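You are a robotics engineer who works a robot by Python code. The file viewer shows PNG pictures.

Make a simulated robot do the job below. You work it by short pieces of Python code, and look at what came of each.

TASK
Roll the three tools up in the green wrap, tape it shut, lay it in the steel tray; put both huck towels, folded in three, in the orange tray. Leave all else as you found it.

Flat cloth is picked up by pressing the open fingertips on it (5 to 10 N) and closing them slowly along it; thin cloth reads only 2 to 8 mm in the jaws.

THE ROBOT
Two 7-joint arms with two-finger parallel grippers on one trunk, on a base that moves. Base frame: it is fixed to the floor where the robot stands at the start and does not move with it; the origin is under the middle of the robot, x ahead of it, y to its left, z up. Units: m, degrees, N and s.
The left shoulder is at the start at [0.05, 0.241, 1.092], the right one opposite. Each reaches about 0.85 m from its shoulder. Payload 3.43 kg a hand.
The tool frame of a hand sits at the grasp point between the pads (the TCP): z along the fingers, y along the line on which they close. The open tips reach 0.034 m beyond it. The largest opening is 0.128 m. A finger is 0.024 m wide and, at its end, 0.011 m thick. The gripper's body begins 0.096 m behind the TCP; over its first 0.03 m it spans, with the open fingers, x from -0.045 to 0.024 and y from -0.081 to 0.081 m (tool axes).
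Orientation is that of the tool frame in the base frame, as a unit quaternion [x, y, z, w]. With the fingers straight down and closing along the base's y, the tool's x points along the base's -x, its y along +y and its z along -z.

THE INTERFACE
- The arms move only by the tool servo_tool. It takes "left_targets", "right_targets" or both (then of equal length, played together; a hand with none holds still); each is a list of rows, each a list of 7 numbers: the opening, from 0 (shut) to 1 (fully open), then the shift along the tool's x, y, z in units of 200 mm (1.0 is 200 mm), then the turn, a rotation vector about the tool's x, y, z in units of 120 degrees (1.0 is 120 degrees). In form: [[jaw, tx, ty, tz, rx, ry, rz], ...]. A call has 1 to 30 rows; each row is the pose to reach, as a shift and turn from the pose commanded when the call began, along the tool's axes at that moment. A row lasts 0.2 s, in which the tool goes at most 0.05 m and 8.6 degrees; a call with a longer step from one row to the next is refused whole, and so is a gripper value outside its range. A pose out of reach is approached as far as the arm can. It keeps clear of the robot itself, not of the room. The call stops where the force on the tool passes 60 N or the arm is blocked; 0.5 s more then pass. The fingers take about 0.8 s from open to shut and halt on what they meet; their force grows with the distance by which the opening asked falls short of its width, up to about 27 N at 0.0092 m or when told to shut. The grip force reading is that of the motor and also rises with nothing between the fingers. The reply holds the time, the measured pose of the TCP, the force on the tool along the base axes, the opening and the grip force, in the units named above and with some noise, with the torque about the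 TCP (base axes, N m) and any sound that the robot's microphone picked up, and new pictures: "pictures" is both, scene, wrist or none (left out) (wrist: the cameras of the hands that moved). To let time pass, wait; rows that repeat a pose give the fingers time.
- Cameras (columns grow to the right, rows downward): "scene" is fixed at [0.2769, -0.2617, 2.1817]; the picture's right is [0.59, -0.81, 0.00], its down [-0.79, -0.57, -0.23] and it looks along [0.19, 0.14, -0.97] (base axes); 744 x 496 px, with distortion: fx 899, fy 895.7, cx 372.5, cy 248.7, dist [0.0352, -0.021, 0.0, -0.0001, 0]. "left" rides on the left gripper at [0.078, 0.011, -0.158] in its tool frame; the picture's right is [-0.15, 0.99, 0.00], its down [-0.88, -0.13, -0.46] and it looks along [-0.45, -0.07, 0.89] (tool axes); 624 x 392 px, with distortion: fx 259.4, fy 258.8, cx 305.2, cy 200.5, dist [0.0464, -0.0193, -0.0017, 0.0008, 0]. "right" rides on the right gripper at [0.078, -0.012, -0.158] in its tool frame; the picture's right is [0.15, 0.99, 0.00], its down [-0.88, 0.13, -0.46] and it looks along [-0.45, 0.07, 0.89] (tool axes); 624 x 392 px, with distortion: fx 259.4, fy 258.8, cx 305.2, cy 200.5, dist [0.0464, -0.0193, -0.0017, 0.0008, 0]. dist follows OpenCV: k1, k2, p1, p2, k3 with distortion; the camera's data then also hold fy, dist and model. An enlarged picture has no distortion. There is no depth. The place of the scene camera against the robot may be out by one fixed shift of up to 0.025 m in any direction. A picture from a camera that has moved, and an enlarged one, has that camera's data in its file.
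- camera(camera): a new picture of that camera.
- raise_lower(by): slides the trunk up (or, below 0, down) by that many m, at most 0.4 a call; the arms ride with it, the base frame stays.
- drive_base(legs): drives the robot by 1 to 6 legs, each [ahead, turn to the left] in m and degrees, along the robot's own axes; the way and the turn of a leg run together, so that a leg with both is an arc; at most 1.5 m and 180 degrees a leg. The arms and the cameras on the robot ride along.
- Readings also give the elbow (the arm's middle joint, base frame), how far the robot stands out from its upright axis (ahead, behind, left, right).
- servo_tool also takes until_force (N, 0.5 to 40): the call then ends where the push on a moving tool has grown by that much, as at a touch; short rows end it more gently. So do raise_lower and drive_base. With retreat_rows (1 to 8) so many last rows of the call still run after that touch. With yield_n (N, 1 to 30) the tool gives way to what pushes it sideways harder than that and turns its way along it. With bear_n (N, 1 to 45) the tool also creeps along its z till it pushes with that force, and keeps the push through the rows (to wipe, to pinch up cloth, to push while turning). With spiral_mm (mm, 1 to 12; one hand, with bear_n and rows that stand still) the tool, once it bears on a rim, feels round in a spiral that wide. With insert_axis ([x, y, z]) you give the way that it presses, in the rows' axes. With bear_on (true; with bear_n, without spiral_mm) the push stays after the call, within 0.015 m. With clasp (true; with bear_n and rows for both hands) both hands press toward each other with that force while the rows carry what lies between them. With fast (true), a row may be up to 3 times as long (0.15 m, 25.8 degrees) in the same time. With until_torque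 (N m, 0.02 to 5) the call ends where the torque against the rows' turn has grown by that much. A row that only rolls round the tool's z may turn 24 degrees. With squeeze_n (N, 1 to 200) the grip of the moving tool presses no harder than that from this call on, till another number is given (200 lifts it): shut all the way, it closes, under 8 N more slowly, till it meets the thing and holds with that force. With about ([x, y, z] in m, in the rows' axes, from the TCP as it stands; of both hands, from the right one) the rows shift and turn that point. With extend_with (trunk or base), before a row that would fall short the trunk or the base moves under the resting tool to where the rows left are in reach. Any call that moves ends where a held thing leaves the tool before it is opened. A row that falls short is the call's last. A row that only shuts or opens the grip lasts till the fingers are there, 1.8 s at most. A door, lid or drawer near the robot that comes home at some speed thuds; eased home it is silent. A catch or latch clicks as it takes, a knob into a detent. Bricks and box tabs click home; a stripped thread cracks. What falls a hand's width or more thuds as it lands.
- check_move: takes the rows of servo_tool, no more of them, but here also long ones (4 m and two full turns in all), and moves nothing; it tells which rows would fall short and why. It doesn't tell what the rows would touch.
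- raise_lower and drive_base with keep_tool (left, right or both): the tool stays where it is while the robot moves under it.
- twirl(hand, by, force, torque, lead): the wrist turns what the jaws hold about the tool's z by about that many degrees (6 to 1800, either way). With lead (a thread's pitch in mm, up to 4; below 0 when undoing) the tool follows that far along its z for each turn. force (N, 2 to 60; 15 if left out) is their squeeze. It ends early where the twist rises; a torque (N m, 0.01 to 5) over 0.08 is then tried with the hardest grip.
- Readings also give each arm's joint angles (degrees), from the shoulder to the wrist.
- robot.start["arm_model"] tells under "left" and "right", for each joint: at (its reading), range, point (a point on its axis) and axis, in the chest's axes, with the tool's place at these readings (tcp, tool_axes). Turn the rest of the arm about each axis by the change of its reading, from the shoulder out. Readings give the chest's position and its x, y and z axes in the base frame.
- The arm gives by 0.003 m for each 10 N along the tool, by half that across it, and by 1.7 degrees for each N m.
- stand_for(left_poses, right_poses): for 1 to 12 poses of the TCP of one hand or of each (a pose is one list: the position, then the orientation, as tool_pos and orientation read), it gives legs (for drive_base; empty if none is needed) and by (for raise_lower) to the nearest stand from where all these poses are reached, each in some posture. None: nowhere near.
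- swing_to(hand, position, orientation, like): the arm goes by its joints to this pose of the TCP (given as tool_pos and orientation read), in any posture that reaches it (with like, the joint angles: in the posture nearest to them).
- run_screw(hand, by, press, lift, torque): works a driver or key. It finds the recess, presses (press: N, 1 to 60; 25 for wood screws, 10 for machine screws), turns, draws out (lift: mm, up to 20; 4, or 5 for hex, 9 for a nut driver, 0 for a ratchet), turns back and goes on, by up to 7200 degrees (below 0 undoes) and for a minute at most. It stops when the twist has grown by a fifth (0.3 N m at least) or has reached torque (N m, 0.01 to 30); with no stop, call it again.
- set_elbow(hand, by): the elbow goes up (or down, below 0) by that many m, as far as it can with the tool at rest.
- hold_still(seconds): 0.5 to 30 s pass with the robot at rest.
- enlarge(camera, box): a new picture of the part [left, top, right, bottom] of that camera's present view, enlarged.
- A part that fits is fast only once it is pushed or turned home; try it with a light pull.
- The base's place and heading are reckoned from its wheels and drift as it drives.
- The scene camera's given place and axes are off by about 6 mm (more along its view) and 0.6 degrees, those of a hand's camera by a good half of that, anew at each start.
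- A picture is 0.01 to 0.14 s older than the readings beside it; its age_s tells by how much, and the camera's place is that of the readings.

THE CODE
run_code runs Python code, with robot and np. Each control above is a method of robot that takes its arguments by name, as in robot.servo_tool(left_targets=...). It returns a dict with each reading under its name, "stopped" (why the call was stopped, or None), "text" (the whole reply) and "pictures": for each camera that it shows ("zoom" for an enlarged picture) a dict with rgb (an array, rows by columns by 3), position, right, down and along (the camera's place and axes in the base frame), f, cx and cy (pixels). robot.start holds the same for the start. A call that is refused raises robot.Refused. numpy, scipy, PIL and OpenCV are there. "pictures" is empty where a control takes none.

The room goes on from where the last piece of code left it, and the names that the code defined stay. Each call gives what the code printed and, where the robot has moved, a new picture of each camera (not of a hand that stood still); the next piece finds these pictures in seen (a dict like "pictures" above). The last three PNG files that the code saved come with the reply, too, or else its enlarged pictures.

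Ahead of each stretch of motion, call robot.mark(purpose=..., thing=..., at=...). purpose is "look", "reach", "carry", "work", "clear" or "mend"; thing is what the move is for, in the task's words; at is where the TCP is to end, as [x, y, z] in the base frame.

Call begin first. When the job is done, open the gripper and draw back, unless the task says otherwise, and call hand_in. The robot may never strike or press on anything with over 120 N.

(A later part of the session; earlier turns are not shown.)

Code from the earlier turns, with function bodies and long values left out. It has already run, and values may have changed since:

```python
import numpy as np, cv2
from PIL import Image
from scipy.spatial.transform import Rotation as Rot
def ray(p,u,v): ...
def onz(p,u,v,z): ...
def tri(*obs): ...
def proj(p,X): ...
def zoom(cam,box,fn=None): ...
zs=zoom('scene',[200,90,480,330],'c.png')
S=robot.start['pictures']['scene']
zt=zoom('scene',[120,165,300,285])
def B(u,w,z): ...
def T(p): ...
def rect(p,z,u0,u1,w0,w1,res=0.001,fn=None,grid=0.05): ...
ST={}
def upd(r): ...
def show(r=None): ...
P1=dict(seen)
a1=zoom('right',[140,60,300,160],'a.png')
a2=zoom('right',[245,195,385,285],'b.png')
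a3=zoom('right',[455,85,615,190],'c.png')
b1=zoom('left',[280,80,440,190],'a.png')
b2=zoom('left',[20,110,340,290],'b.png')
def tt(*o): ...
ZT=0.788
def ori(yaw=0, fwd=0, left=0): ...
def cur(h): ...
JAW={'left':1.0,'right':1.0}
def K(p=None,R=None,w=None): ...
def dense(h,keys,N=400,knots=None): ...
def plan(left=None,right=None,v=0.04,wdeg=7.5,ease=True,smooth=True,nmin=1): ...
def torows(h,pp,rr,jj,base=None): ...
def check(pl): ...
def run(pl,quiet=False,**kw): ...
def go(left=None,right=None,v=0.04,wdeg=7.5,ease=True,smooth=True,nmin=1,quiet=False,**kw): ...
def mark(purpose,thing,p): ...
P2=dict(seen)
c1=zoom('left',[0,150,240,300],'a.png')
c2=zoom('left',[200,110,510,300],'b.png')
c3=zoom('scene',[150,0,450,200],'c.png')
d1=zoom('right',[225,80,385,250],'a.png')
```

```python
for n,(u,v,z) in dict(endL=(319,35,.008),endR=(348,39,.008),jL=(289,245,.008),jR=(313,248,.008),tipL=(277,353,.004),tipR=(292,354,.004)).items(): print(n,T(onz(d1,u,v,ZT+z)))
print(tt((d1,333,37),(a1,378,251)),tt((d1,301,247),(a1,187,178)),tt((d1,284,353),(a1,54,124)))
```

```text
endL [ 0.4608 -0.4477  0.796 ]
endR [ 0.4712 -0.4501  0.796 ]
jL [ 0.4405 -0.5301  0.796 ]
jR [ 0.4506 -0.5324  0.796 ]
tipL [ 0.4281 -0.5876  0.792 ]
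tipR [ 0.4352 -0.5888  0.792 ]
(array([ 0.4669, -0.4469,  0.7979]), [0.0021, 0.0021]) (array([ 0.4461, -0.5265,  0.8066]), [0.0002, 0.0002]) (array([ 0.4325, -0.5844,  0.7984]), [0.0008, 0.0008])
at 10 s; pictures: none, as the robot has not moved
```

```python
mark('reach','the scalpel',[0.451,-0.510,0.823])
Rs=ori(-103.9)
go(right=[K([0.451,-0.510,0.836],Rs,0.032)],quiet=True)
r=go(right=[K([0.451,-0.510,0.812],Rs)],v=0.003,ease=False,until_force=5)
```

```text
>> ["right joints allow a turn about the tool's z of: [200.0, -140.0]"]
  >> ["right joints allow a turn about the tool's z of: [200.0, -140.0]"]
left T=[0.4799 0.0006 1.2401] x=[-0.77  0.   -0.64] z=[ 0.64 -0.   -0.77] w=0.1282 ff=0.1 F=[-0.4 -0.4  0.1] J=[148.2, 44.1, -85.9, 110.6, -71.5, 100.9, -111.0] elbow=[0.28 0.27 1.29]
right T=[ 0.4518 -0.5104  0.8143] x=[ 0.24  0.97 -0.  ] z=[-0.01 -0.   -1.  ] w=0.0320 ff=0.1 F=[-2.5  0.8  4.3] J=[115.1, 74.3, -126.7, 123.6, -91.1, 76.4, -29.4] elbow=[ 0.24 -0.71  1.12]
t=12.9 stopped=None chest=[ 0.0989 -0.1724  1.0916]
at 13 s; pictures: scene, right
```

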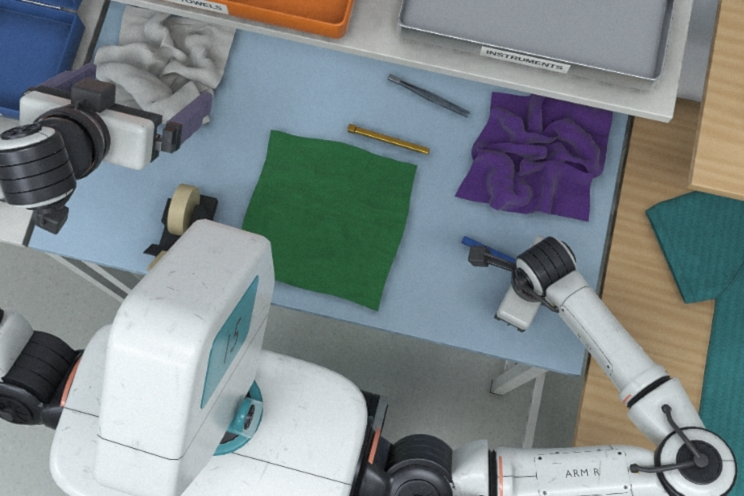

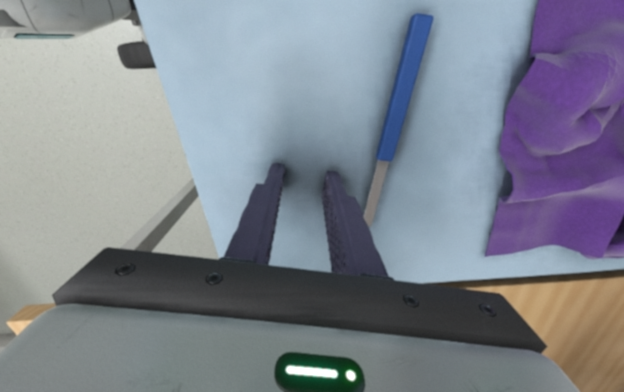

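```python
print(r['text'])
P3=dict(seen)
d2=zoom('right',[220,0,540,240],'a.png')
s2=zoom('scene',[420,190,600,350],'b.png')
rect(P3['right'],0.785,0.35,0.65,-0.7,-0.35,0.0005,'c.png');
```

```text
time: 12.9
left_tool_pos: [0.4447, 0.1803, 1.2401]
left_orientation: [-0.177, 0.923, 0.064, 0.336]
left_force: [-0.2, -0.5, 0.1]
left_torque: [-0.05, -0.11, -0.06]
left_gripper_width: 0.1282
left_finger_force: 0.1
left_joint angles: [148.2, 44.1, -85.9, 110.6, -71.5, 100.9, -111.0]
left_elbow: [0.155, 0.352, 1.294]
right_tool_pos: [0.6101, -0.304, 0.8143]
right_orientation: [0.655, 0.756, -0.003, 0.0]
right_force: [-2.6, -0.2, 4.3]
right_torque: [-0.09, -0.38, 0.03]
right_gripper_width: 0.032
right_finger_force: 0.1
right_joint angles: [115.1, 74.3, -126.7, 123.6, -91.1, 76.4, -29.4]
right_elbow: [0.488, -0.567, 1.123]
right joints allow a turn about the tool's z of: [200.0, -140.0]
trunk travel left (down, up): [-0.263, 0.138]
robot x, y, heading: [0.1593, -0.1263, 21.5]
stands out: [0.42, 0.28, 0.5, 0.6]
chest position: [0.1563, -0.1228, 1.0916]
chest axes: [[0.9301, 0.3673, 0.0002], [-0.3673, 0.9301, -0.0001], [-0.0002, 0.0, 1.0]]
at 13 s; pictures: a.png, b.png, c.png
```

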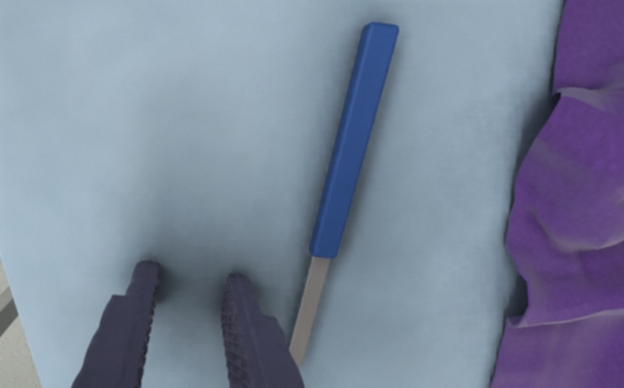

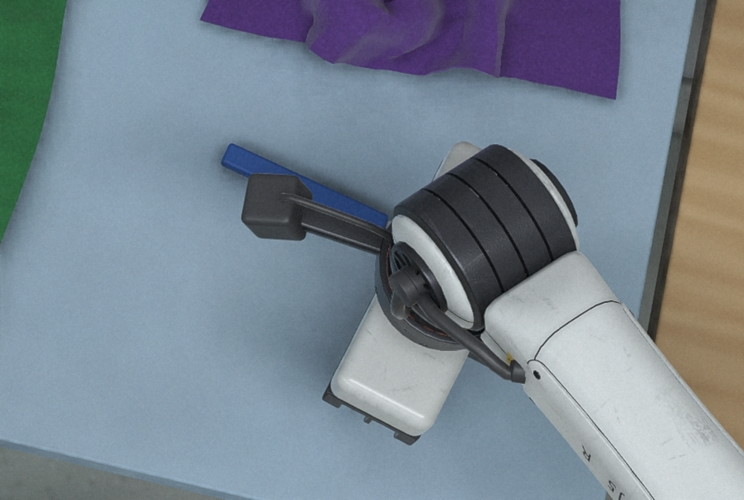

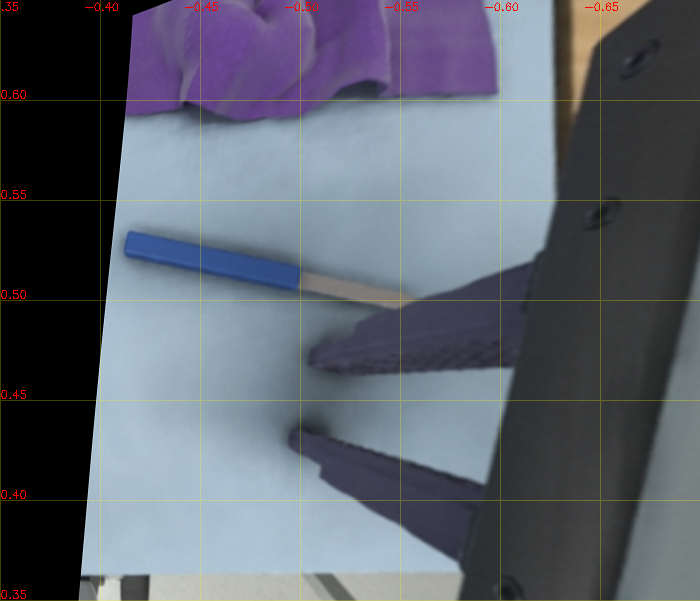

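```python
ZT=0.781
e=T(onz(d2,381,24,ZT+0.008));j=T(onz(d2,322,257,ZT+0.008));print(e,j,np.linalg.norm(e-j))
d=(j-e)/np.linalg.norm(j-e);az=np.degrees(np.arctan2(d[1],d[0]));g=e+d*0.063;print(az,g)
mark('mend','the scalpel',[g[0],g[1],0.84])
Rs=ori(az)
r=go(right=[K([0.456,-0.508,0.845],None,0.036),K([0.485,-0.494,0.856],Rs),K([g[0],g[1],0.840],Rs)],v=0.03)
```

```text
[ 0.5269 -0.4132  0.789 ] [ 0.5098 -0.4983  0.789 ] 0.08680922023338189
-101.37017785103917 [ 0.5144 -0.4749  0.789 ]
  >> ["right joints allow a turn about the tool's z of: [200.0, -140.0]"]
left T=[0.48   0.0004 1.2402] x=[-0.77  0.   -0.64] z=[ 0.64 -0.   -0.77] w=0.1282 ff=0.0 F=[-0.4 -0.4  0.9] J=[148.3, 44.0, -85.9, 110.6, -71.5, 100.9, -111.1] elbow=[0.28 0.27 1.29]
right T=[ 0.5141 -0.4741  0.8381] x=[ 0.2   0.98 -0.  ] z=[-0. -0. -1.] w=0.0360 ff=0.1 F=[0.1 2.2 0. ] J=[112.4, 60.5, -120.8, 112.5, -84.1, 75.8, -30.7] elbow=[ 0.3  -0.68  1.15]
t=14.2 stopped=None chest=[ 0.099  -0.1725  1.0915]
at 14 s; pictures: scene, right
```

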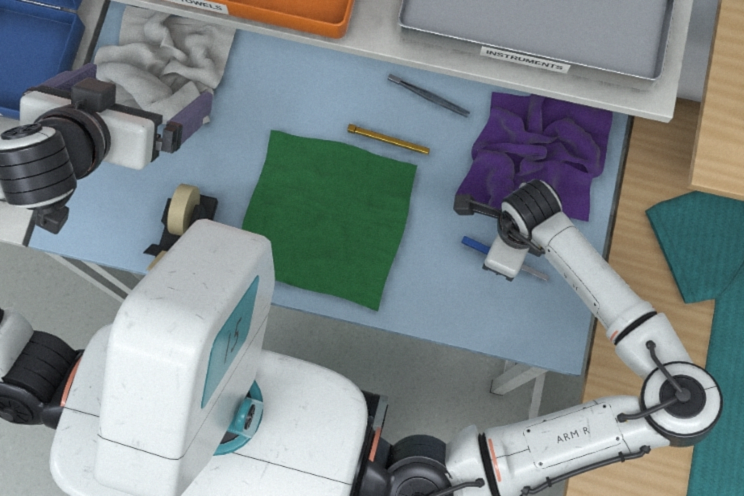

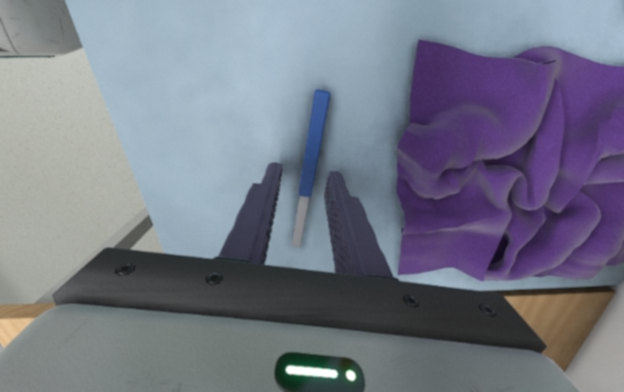

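```python
mark('reach','the scalpel',[g[0],g[1],0.8165])
go(right=[K([g[0],g[1],0.8165],Rs,0.030)],v=0.012,quiet=True)
def grip(hands,w=0.0,n=1,**kw):
    if isinstance(hands,str): hands=[hands]
    j=min(1,w/0.128);a={}
    for h in hands:
        js=np.linspace(JAW[h],j,n+1)[1:]
        a[h+'_targets']=[[float(x),0,0,0,0,0,0] for x in js];JAW[h]=j
    r=upd(robot.servo_tool(**a,**kw))
    extra=[l for l in r['text'].split('\n') if not l.startswith(('left_','right_','time','trunk travel','robot x','stands out','chest','left joints','right joints'))]
    if extra: print('  >>',extra)
    return r
r=grip('right',0,squeeze_n=15);show()
```

```text
>> ["right joints allow a turn about the tool's z of: [200.0, -140.0]"]
left T=[0.4801 0.0005 1.2401] x=[-0.77  0.   -0.64] z=[ 0.64 -0.   -0.77] w=0.1282 ff=0.0 F=[-0.2 -0.1  0.8] J=[148.2, 44.0, -85.9, 110.6, -71.5, 100.9, -111.1] elbow=[0.28 0.27 1.29]
right T=[ 0.5146 -0.4757  0.8173] x=[ 0.2   0.98 -0.  ] z=[ 0. -0. -1.] w=0.0112 ff=13.2 F=[-0.2  1.2  0.4] J=[109.7, 60.3, -121.6, 112.1, -86.3, 73.3, -30.5] elbow=[ 0.31 -0.68  1.14]
t=17.1 stopped=None chest=[ 0.0991 -0.1725  1.0915]
at 17 s; pictures: scene, right
```

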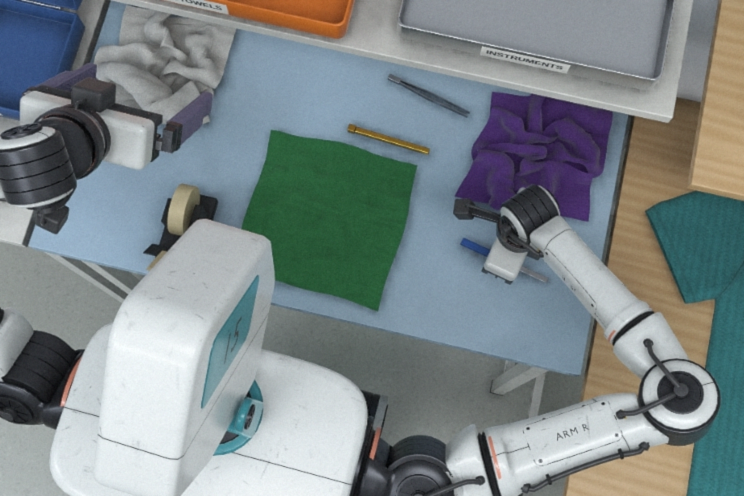

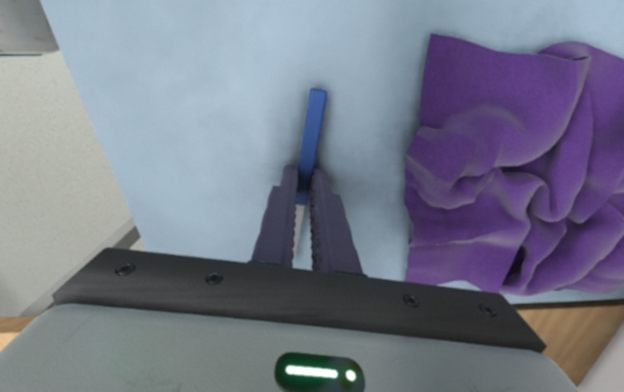

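```python
_run=run
def run(pl,quiet=False,**kw):
    N=len(next(iter(pl.values()))[2]);nc=int(np.ceil(N/30));sz=int(np.ceil(N/nc));base={h:cur(h) for h in pl}
    for i in range(0,N,sz):
        a={h+'_targets':torows(h,d[0][i:i+sz],d[1][i:i+sz],d[2][i:i+sz],base[h]) for h,d in pl.items()}
        r=upd(robot.servo_tool(**a,**kw))
        for h,d in pl.items():
            k=min(N,i+sz)-1;JAW[h]=float(d[2][k]);base[h]=(d[0][k],d[1][k])
        extra=[l for l in r['text'].split('\n') if not l.startswith(('left_','right_','time','trunk travel','robot x','stands out','chest','left joints','right joints'))]
        if extra: print('  >>',extra)
        if r['stopped']: break
    if not quiet: show()
    return r
mark('carry','the scalpel',[0.448,-0.1745,0.8205])
r=go(right=[K([0.512,-0.465,0.85]),K([0.47,-0.30,0.865],ori(-93)),K([0.448,-0.1745,0.838],ori(-90))])
```

```text
left T=[0.4801 0.0006 1.2401] x=[-0.77  0.   -0.64] z=[ 0.64 -0.   -0.77] w=0.1282 ff=0.0 F=[ 0.  -0.2  0.8] J=[148.2, 44.1, -85.9, 110.7, -71.6, 100.9, -111.0] elbow=[0.28 0.27 1.29]
right T=[ 0.447  -0.1737  0.8385] x=[-0.  1.  0.] z=[ 0.  0. -1.] w=0.0112 ff=12.8 F=[-0.8  1.5 -0.6] J=[106.4, 11.3, -109.0, 109.7, -79.5, 70.1, 3.4] elbow=[ 0.44 -0.46  1.17]
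t=19.6 stopped=None chest=[ 0.099  -0.1724  1.0918]
at 20 s; pictures: scene, right
```

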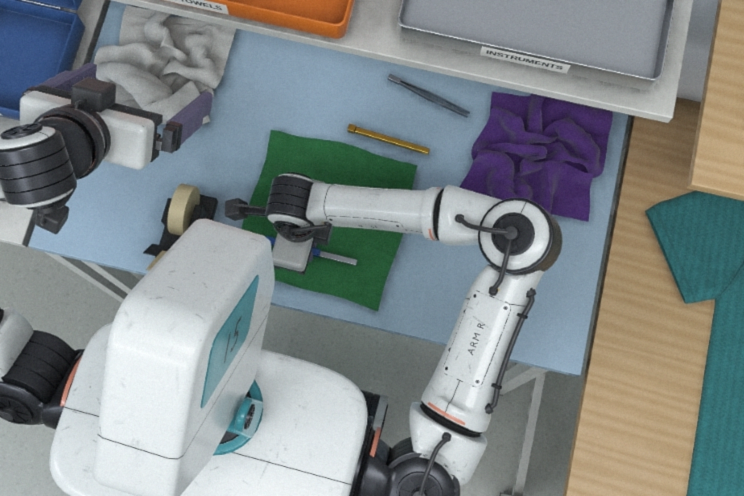

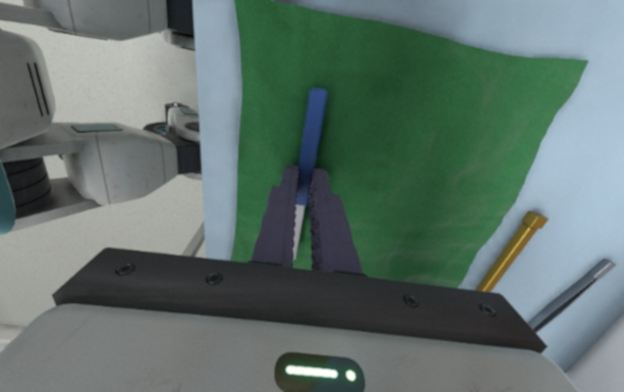

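```python
P4=dict(seen)
rect(P4['right'],ZT+0.002,0.35,0.82,-0.42,-0.02,0.0005,'a.png');
e1=zoom('right',[440,190,624,340],'b.png')
print('FL',tt((P4['right'],587,61),(b2,583,260)))
print('gold head',tt((P4['right'],536,219),(a2,467,163)))
```

```text
FL (array([ 0.6281, -0.0663,  0.79  ]), [0.0013, 0.0013])
gold head (array([ 0.6725, -0.1916,  0.7834]), [0.003, 0.003])
at 20 s; pictures: a.png, b.png
```

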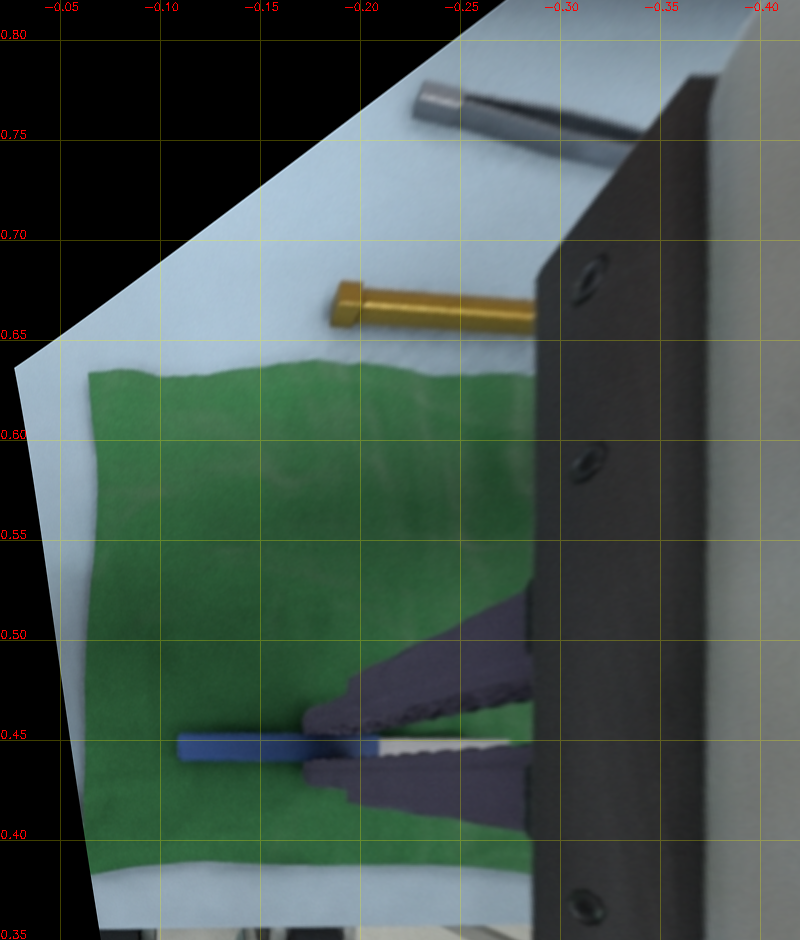

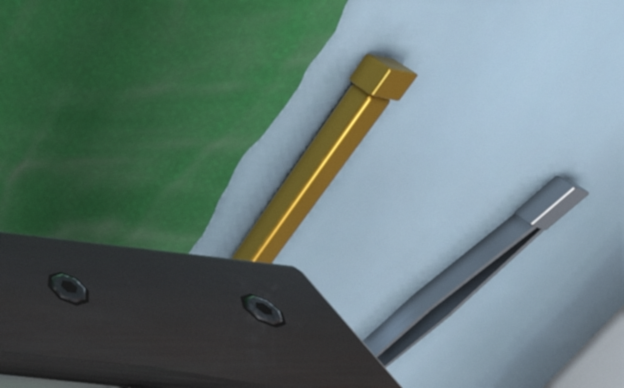

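```python
def ori2(yaw,lean,roll=0): return ori(yaw)*Rot.from_euler('y',lean,degrees=True)*Rot.from_euler('x',roll,degrees=True)
SH=(np.array([0.632,-0.60,1.125]),np.array([0.85,0.20,1.19]))
def boxd(p): return np.linalg.norm(np.maximum(0,np.maximum(SH[0]-p,p-SH[1])))
def clear(h):
    p,R=cur(h);wr=p+R.apply([0,0,-0.236]);el=T(ST[h+'_elbow'])
    d=min(boxd(wr+(el-wr)*s) for s in np.linspace(0,1,30))
    print(h,'wrist',wr,'forearm axis to shelf %.3f'%d,'camera to shelf %.3f'%boxd(p+R.apply([0.078,0,-0.158])))
mark('carry','the scalpel',[0.443,-0.177,0.8205])
go(right=[K([0.443,-0.177,0.8205])],v=0.012,quiet=True)
mark('clear','the scalpel',[0.443,-0.177,0.85])
grip('right',0.02)
mark('reach','the gold tool',[0.665,-0.256,0.84])
Rg=ori2(-93,30)
r=go(right=[K([0.445,-0.177,0.85],None,0.022),K([0.54,-0.22,0.852],ori2(-92,22),0.028),K([0.62,-0.25,0.845],Rg)]);clear('right')
```

```text
left T=[0.4801 0.0006 1.2401] x=[-0.77  0.   -0.64] z=[ 0.64 -0.   -0.77] w=0.1282 ff=0.0 F=[-0.3  0.6  0.5] J=[148.3, 43.9, -85.9, 110.3, -71.5, 101.1, -111.2] elbow=[0.28 0.27 1.29]
right T=[ 0.62   -0.2504  0.8448] x=[0.05 0.87 0.5 ] z=[ 0.02  0.5  -0.87] w=0.0281 ff=0.1 F=[-2.1  3.2  0.3] J=[91.6, 36.0, -99.7, 86.8, -67.5, 58.4, -44.1] elbow=[ 0.41 -0.58  1.09]
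t=23.2 stopped=None chest=[ 0.0991 -0.1725  1.0899]
right wrist [ 0.6142 -0.368   1.0493] forearm axis to shelf 0.078 camera to shelf 0.105
at 23 s; pictures: scene, right
```

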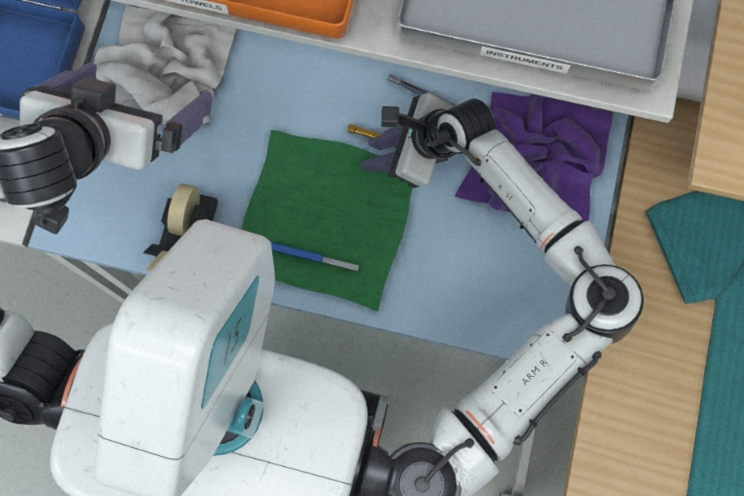

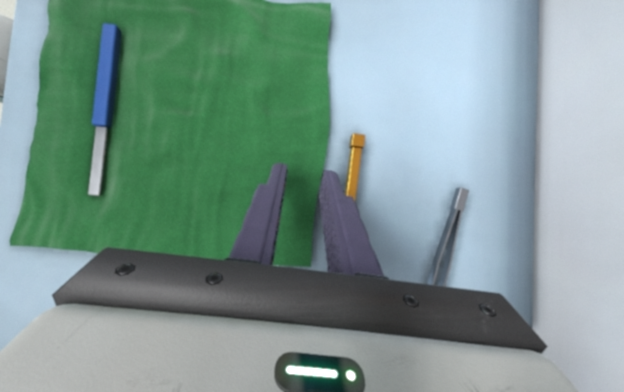

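```python
P5=dict(seen)
rect(P5['right'],ZT+0.009,0.35,0.82,-0.42,-0.02,0.0005,'a.png');
e2=zoom('right',[310,120,490,290],'b.png')
e3=zoom('right',[0,0,220,260],'c.png')
```

```text
at 23 s; pictures: a.png, b.png, c.png
```

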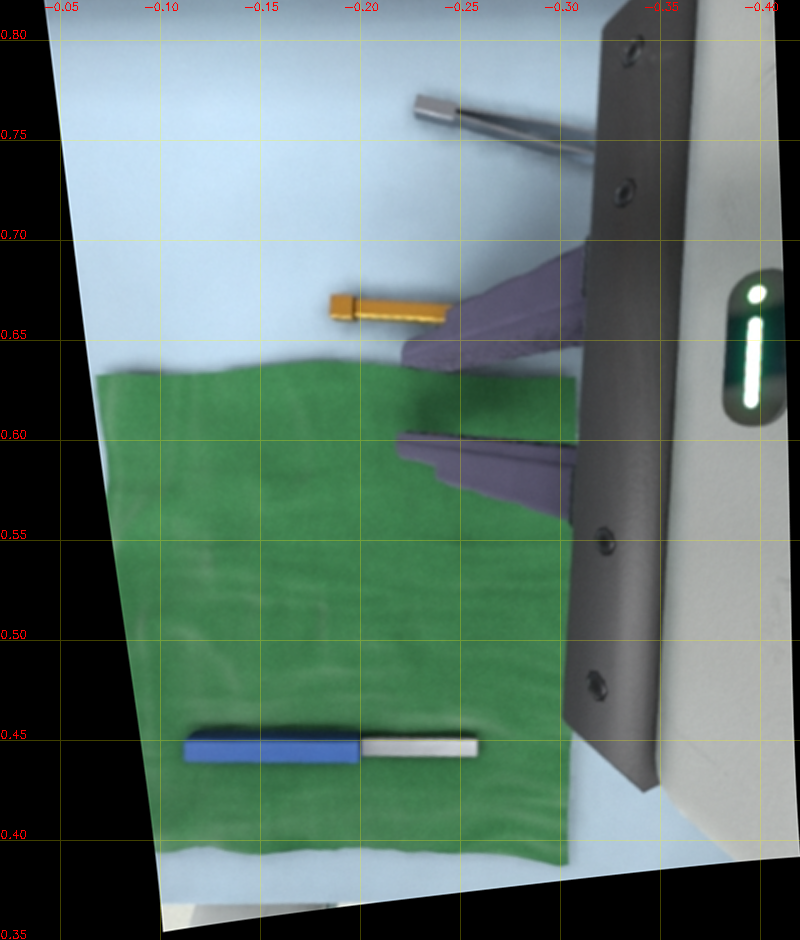

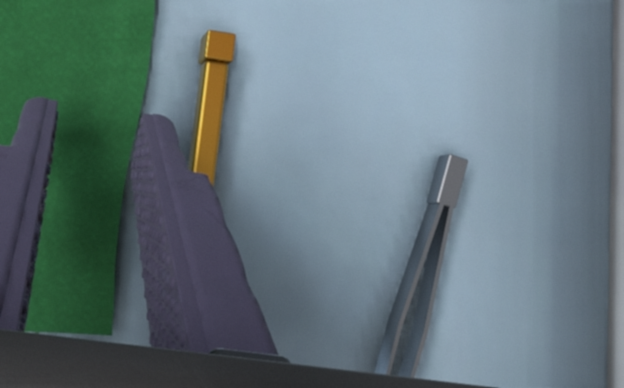

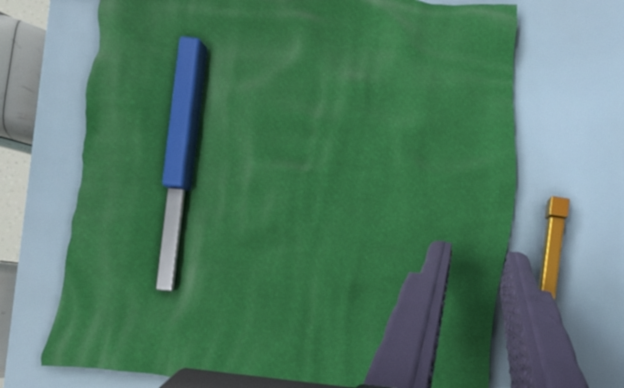

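```python
mark('reach','the gold tool',[0.663,-0.260,0.818])
r=go(right=[K([0.657,-0.259,0.842],Rg,0.026),K([0.663,-0.260,0.830]),K([0.663,-0.260,0.818])],v=0.018);clear('right')
```

```text
left T=[0.48   0.0005 1.2401] x=[-0.77  0.   -0.64] z=[ 0.64 -0.   -0.77] w=0.1282 ff=0.1 F=[-0.3  0.6  0.4] J=[148.3, 43.9, -85.9, 110.3, -71.5, 101.1, -111.2] elbow=[0.28 0.27 1.29]
right T=[ 0.6629 -0.2595  0.8187] x=[0.04 0.86 0.5 ] z=[ 0.03  0.5  -0.87] w=0.0252 ff=0.0 F=[-2.9  1.8  0.3] J=[87.1, 31.0, -97.8, 72.8, -65.5, 60.5, -53.9] elbow=[ 0.42 -0.56  1.07]
t=24.5 stopped=None chest=[ 0.0991 -0.1725  1.09  ]
right wrist [ 0.6567 -0.3776  1.0229] forearm axis to shelf 0.095 camera to shelf 0.130
at 24 s; pictures: scene, right
```

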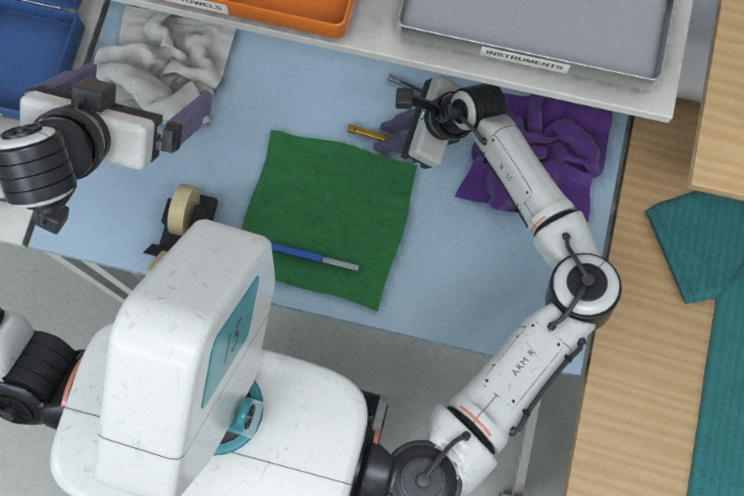

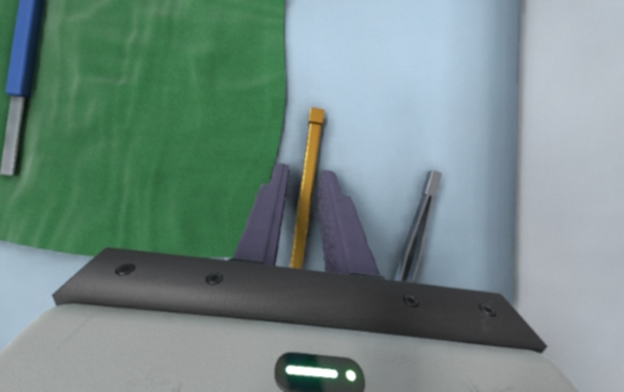

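```python
grip('right',0,squeeze_n=15);print(ST['right_gripper_width'],ST['right_finger_force'])
mark('carry','the gold tool',[0.4565,-0.190,0.831])
r=go(right=[K([0.655,-0.258,0.842]),K([0.55,-0.222,0.852],ori2(-91,30)),K([0.4565,-0.190,0.838],ori2(-90,30))],v=0.035)
```

```text
0.009 17.9
left T=[0.48   0.0005 1.2403] x=[-0.77  0.   -0.64] z=[ 0.64 -0.   -0.77] w=0.1282 ff=0.1 F=[-0.3  0.4  1.3] J=[148.2, 44.1, -85.9, 110.8, -71.6, 100.9, -111.0] elbow=[0.28 0.27 1.29]
right T=[ 0.456  -0.1896  0.8373] x=[0.   0.87 0.5 ] z=[ 0.    0.5  -0.87] w=0.0090 ff=18.3 F=[-0.6  2.6  0.8] J=[96.6, 38.3, -107.5, 122.2, -88.1, 46.3, -9.2] elbow=[ 0.4  -0.59  1.12]
t=27.8 stopped=None chest=[ 0.0991 -0.1725  1.0924]
at 28 s; pictures: scene, right
```

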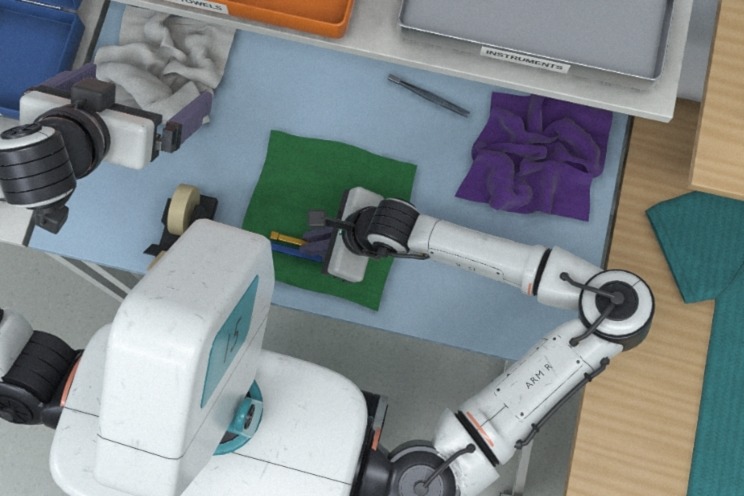

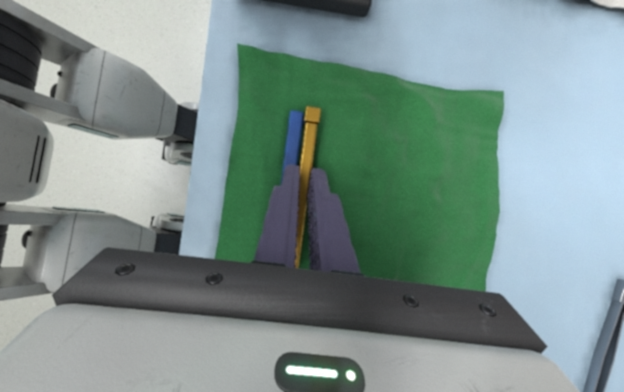

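```python
go(right=[K([0.456,-0.190,0.829])],v=0.01,quiet=True)
mark('clear','the gold tool',[0.456,-0.19,0.85])
grip('right',0.017)
mark('reach','the tweezers',[0.7525,-0.2995,0.835])
Rt=ori2(-102,30)
pl=plan(right=[K([0.46,-0.192,0.848],None,0.019),K([0.61,-0.25,0.85],ori2(-96,30),0.03),K([0.752,-0.2995,0.836],Rt,0.032)])
r=run(pl);clear('right')
```

```text
left T=[0.48   0.0005 1.2401] x=[-0.77  0.   -0.64] z=[ 0.64 -0.   -0.77] w=0.1282 ff=0.1 F=[-2.2  0.5  0.8] J=[148.2, 44.1, -85.9, 110.8, -71.6, 100.8, -111.0] elbow=[0.28 0.27 1.29]
right T=[ 0.7521 -0.2979  0.8362] x=[0.17 0.85 0.5 ] z=[ 0.1   0.49 -0.87] w=0.0331 ff=0.0 F=[-2.3  2.4  0.8] J=[86.4, 20.3, -94.2, 42.4, -61.6, 68.5, -63.3] elbow=[ 0.44 -0.5   1.07]
t=31.8 stopped=None chest=[ 0.0991 -0.1725  1.0924]
right wrist [ 0.728  -0.4133  1.0407] forearm axis to shelf 0.073 camera to shelf 0.113
at 32 s; pictures: scene, right
```

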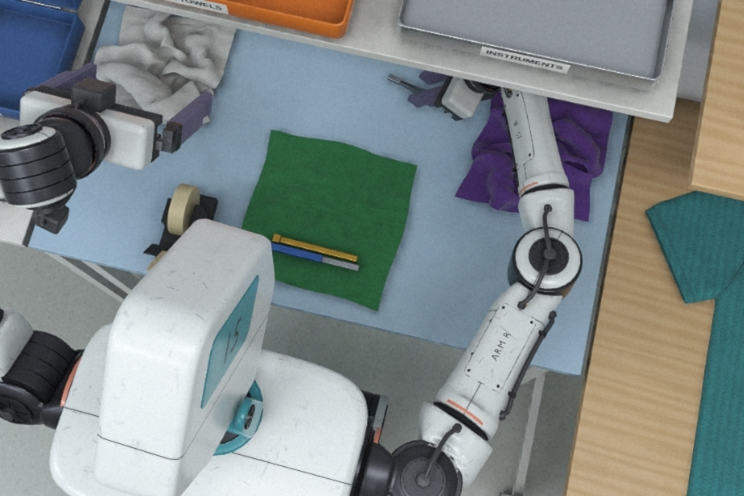

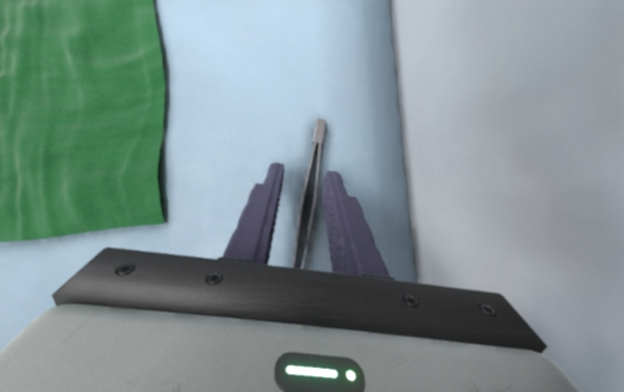

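```python
P6=dict(seen)
h_=T(onz(P6['right'],321,121,ZT+0.009));m_=T(onz(P6['right'],299,265,ZT+0.009));print(h_,m_)
d=(m_-h_)/np.linalg.norm(m_-h_);az=np.degrees(np.arctan2(d[1],d[0]));g=h_+d*0.075;print(az,g)
Rt=ori2(az,30)
go(right=[K([g[0],g[1],0.818],Rt,0.03)],v=0.012,quiet=True)
grip('right',0,squeeze_n=10);print(ST['right_gripper_width'],ST['right_finger_force'])
if ST['right_gripper_width']>0.002:
    mark('carry','the tweezers',[0.4685,-0.189,0.829])
    r=go(right=[K([g[0]-0.01,g[1]+0.003,0.842]),K([0.60,-0.24,0.852],ori2(-95,30)),K([0.469,-0.189,0.838],ori2(-90,30))],v=0.035)
```

```text
[ 0.7737 -0.2296  0.79  ] [ 0.7453 -0.3526  0.79  ]
-103.00937786723527 [ 0.7568 -0.3027  0.79  ]
0.0133 8.2
left T=[0.4801 0.0005 1.2401] x=[-0.77  0.   -0.64] z=[ 0.64 -0.   -0.77] w=0.1282 ff=0.1 F=[-1.2 -0.1  1.1] J=[148.3, 44.0, -85.9, 110.5, -71.5, 101.0, -111.1] elbow=[0.28 0.27 1.29]
right T=[ 0.4684 -0.1897  0.8382] x=[0.   0.87 0.5 ] z=[-0.    0.5  -0.87] w=0.0133 ff=7.8 F=[-1.7  0.4  0.3] J=[96.4, 38.0, -106.7, 119.5, -85.5, 47.0, -12.5] elbow=[ 0.4  -0.59  1.11]
t=37.6 stopped=None chest=[ 0.0991 -0.1725  1.091 ]
at 38 s; pictures: scene, right
```

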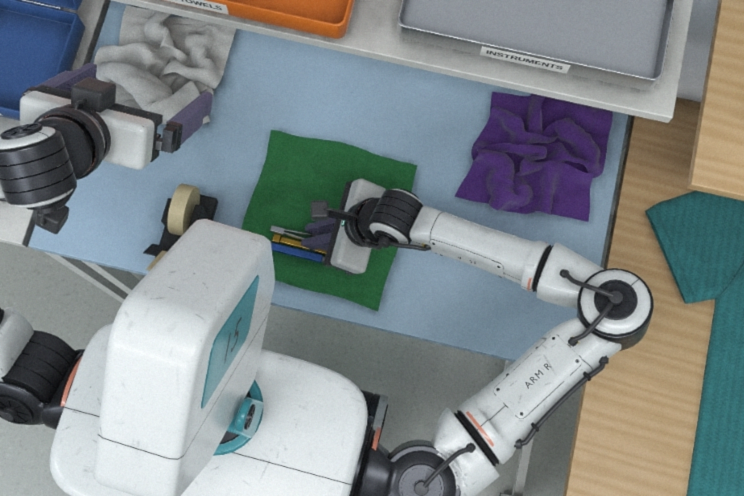

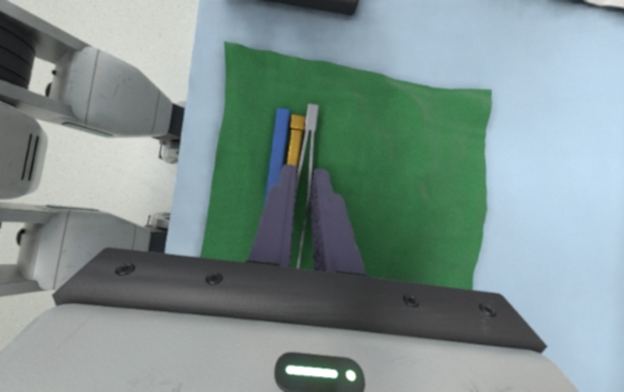

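```python
go(right=[K([0.4688,-0.189,0.829])],v=0.01,quiet=True)
mark('clear','the tweezers',[0.4688,-0.19,0.85])
grip('right',0.021)
mark('reach','the near edge of the green wrap',[0.403,-0.289,0.84])
RL=ori2(90,6);RR=ori2(-90,6)
pl=plan(right=[K([0.467,-0.195,0.852],None,0.022),K([0.43,-0.27,0.87],ori2(-90,15),0.028),K([0.403,-0.289,0.842],RR)],
        left=[K([0.475,-0.003,1.215],ori(8,36),0.11),K([0.44,-0.08,0.99],ori(70,8),0.04),K([0.403,-0.085,0.842],RL,0.028)])
r=check(pl)
```

```text
rows 16 check: every row is in reach
at 39 s; pictures: scene, right
```

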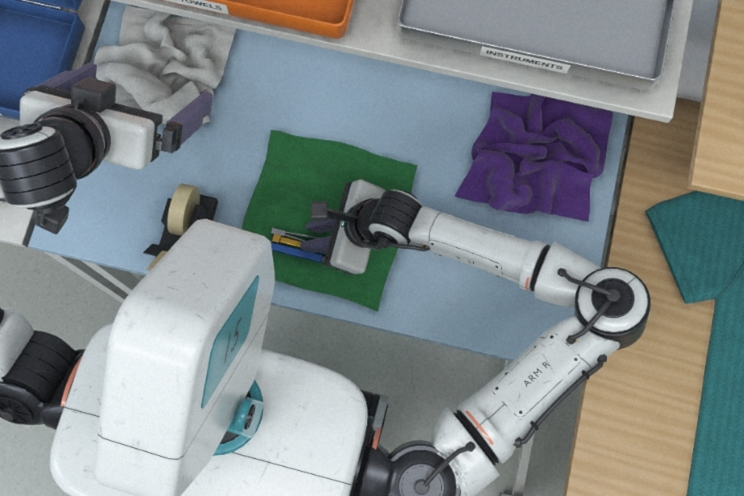

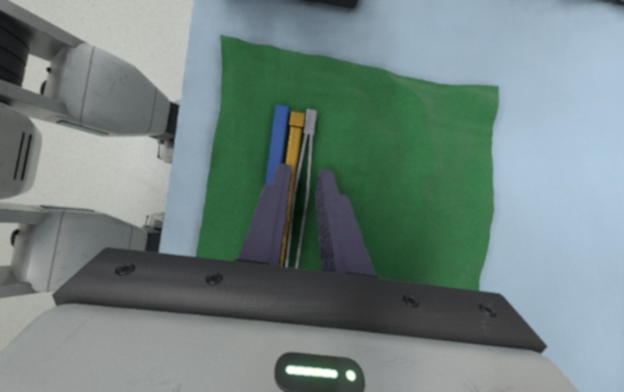

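```python
r=run(pl)
P7=dict(seen) if False else None
pr=robot.camera(camera='right')['pictures']['right'];pL=robot.camera(camera='left')['pictures']['left']
a=rect(pr,ZT+0.002,0.34,0.56,-0.36,-0.02,0.0004,None,0.02);b=rect(pL,ZT+0.002,0.34,0.56,-0.36,-0.02,0.0004,None,0.02)
Image.fromarray(np.vstack([a,b])).save('a.png')
```

```text
left T=[ 0.4027 -0.0857  0.8415] x=[ 0.   -0.99  0.1 ] z=[-0.   -0.1  -0.99] w=0.0292 ff=0.1 F=[-0.9  0.7  1.1] J=[118.5, 29.7, -122.0, 132.2, -81.9, 55.7, 4.1] elbow=[0.4  0.2  1.22]
right T=[ 0.403  -0.2893  0.842 ] x=[-0.    0.99  0.1 ] z=[ 0.    0.1  -0.99] w=0.0274 ff=0.0 F=[0.2 1.2 0.4] J=[108.1, 40.0, -112.3, 134.1, -87.2, 67.1, 0.4] elbow=[ 0.38 -0.6   1.16]
t=43.0 stopped=None chest=[ 0.0991 -0.1725  1.0927]
at 43 s; pictures: scene, right, left, a.png
```

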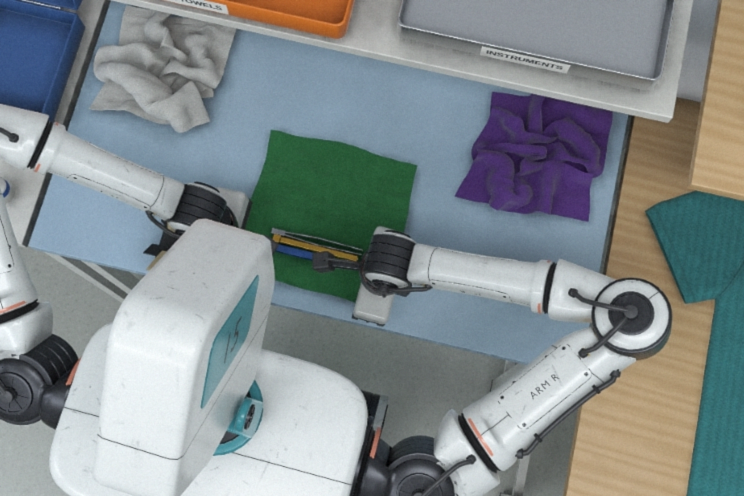

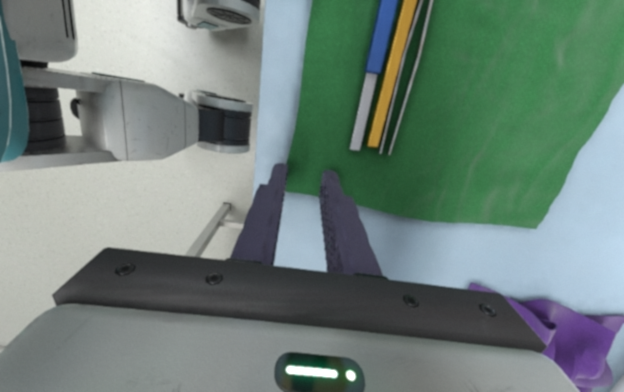

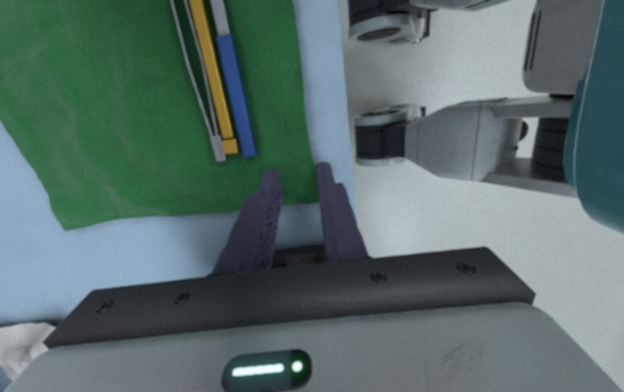

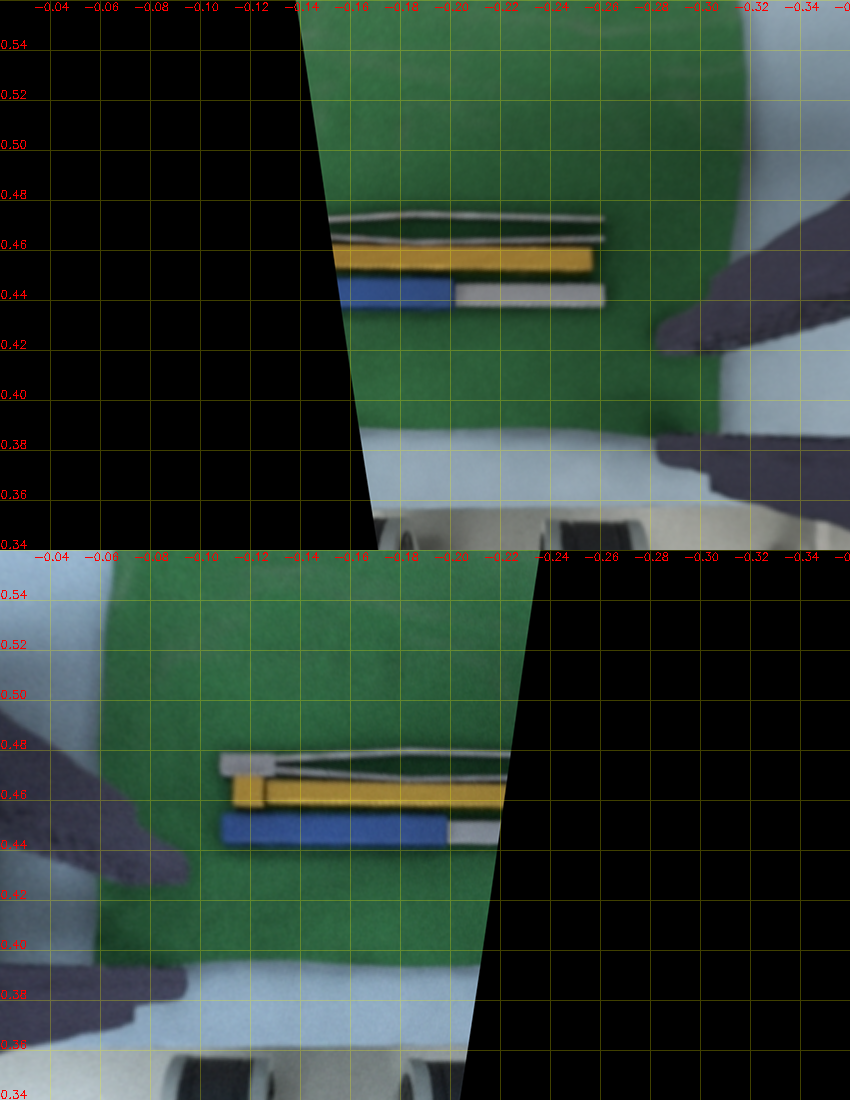

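```python
from scipy.optimize import least_squares
NOM={'left':np.array([0.078,0.011,-0.158]),'right':np.array([0.078,-0.012,-0.158])}
def corr(p,x):
    A=np.stack([p['right'],p['down'],p['along']],1);q=dict(p)
    q['position']=np.array(p['position'])+A@x[:3];A2=A@Rot.from_rotvec(x[3:6]).as_matrix()
    q['right'],q['down'],q['along']=A2.T;return q
obs=[('right',P1['right'],'NR',322,88),('right',a3,'NL',42,86),('right',a2,'FR',248,74),
('left',b1,'NL',115,133),('left',b2,'NR',290,71),('left',b2,'FR',369,286),('left',b2,'FL',583,260),
('right',P4['right'],'FL',587,61),('right',e3,'FL',517,5),('right',e3,'NR',41,364),('right',e2,'FR',111,334),
('right',pr,'FR',537,228),('left',pL,'FL',64,230),
('scene',zs,'NL',136,380),('scene',zs,'NR',451,461),('scene',zs,'FR',532,157),('scene',zs,'FL',228,82),
('right',a3,'t1',499,44),('left',b1,'t1',342,28),('right',a3,'t2',436,36),('left',b1,'t2',277,38),
('right',a3,'t3',319,136),('left',b1,'t3',322,124),('right',a3,'t4',267,129),('left',b1,'t4',266,132),
('scene',zt,'t3',175,357),('scene',zt,'t4',237,371),('scene',zt,'t2',172,450),
('left',c2,'h1',160,158),('scene',c3,'h1',196,38),('left',c2,'h2',163,191),('scene',c3,'h2',190,15),
('left',c1,'i1',219,179),('scene',S,'i1',480,55),('left',c1,'i2',59,200),('scene',S,'i2',568,74),
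('right',pr,'sj',371,73),('left',pL,'sj',222,35)]
names=sorted(set(o[2] for o in obs));X0={n:tri(*[(o[1],o[3],o[4]) for o in obs if o[2]==n])[0] for n in names}
ci={'left':0,'right':6,'scene':12}
pl_,Rl_=cur('left');pr_,Rr_=cur('right')
def res(x):
    out=[]
    for c,p,n,u,v in obs:
        o,d=ray(corr(p,x[ci[c]:ci[c]+6]),u,v);X=x[18+3*names.index(n):][:3];e=(X-o)-d*(d@(X-o));out+=list(e/0.0012)
    for n in('NL','NR','FL','FR'): out.append((x[18+3*names.index(n)+2]-0.783)/0.0015)
    for c,p,(p0,Rh),tips in(('left',pL,(pl_,Rl_),[(271,170),(322,163)]),('right',pr,(pr_,Rr_),[(279,164),(331,171)])):
        ys=[]
        for u,v in tips:
            o,d=ray(corr(p,x[ci[c]:ci[c]+6]),u,v);o=Rh.inv().apply(T(o)-p0);d=Rh.inv().apply(T(d));ys.append(o+d*(0.032-o[2])/d[2])
        out.append((ys[0][1]+ys[1][1])/2/0.001);out.append(((ys[0][0]+ys[1][0])/2-0.011)/0.002)
    sg=np.array([.004]*3+[.006]*3+[.004]*3+[.006]*3+[.015]*3+[.01]*3)
    return np.concatenate([out,x[:18]/sg])
x0=np.concatenate([np.zeros(18)]+[X0[n] for n in names]);so=least_squares(res,x0,loss='soft_l1')
CAL={c:so.x[i:i+6] for c,i in ci.items()};print(CAL,np.abs(res(so.x)).max(),np.sqrt(np.mean(res(so.x)**2)))
for i,n in enumerate(names): print(n,T(so.x[18+3*i:][:3]))
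def cam(c): return corr(robot.camera(camera=c)['pictures'][c],CAL[c])
def zc(c,box,fn=None): return corr(zoom(c,box,fn),CAL[c])
a=rect(corr(pr,CAL['right']),ZT+0.002,0.34,0.56,-0.36,-0.02,0.0004,None,0.02);b=rect(corr(pL,CAL['left']),ZT+0.002,0.34,0.56,-0.36,-0.02,0.0004,None,0.02)
Image.fromarray(np.vstack([a,b])).save('a.png')
```

```text
{'left': array([ 0.0043, -0.0003, -0.0011, -0.002 ,  0.0043, -0.0042]), 'right': array([ 0.0021, -0.0006, -0.0006,  0.0038,  0.0016, -0.0034]), 'scene': array([-0.0044, -0.0014, -0.0002, -0.0011,  0.0074, -0.0012])} 1.1664649931201339 0.2884630146995896
FL [ 0.6356 -0.0604  0.7836]
FR [ 0.6347 -0.3081  0.7829]
NL [ 0.3857 -0.0567  0.7835]
NR [ 0.3844 -0.304   0.7832]
h1 [ 0.645  -0.0421  1.1489]
h2 [ 0.6451 -0.0421  1.1734]
i1 [ 0.6712 -0.3587  1.1463]
i2 [ 0.674  -0.4701  1.1447]
sj [ 0.4452 -0.1992  0.7776]
t1 [0.3418 0.0326 0.9019]
t2 [0.3423 0.0094 0.9011]
t3 [0.3846 0.0342 0.8461]
t4 [0.3847 0.01   0.8468]
at 43 s; pictures: a.png
```

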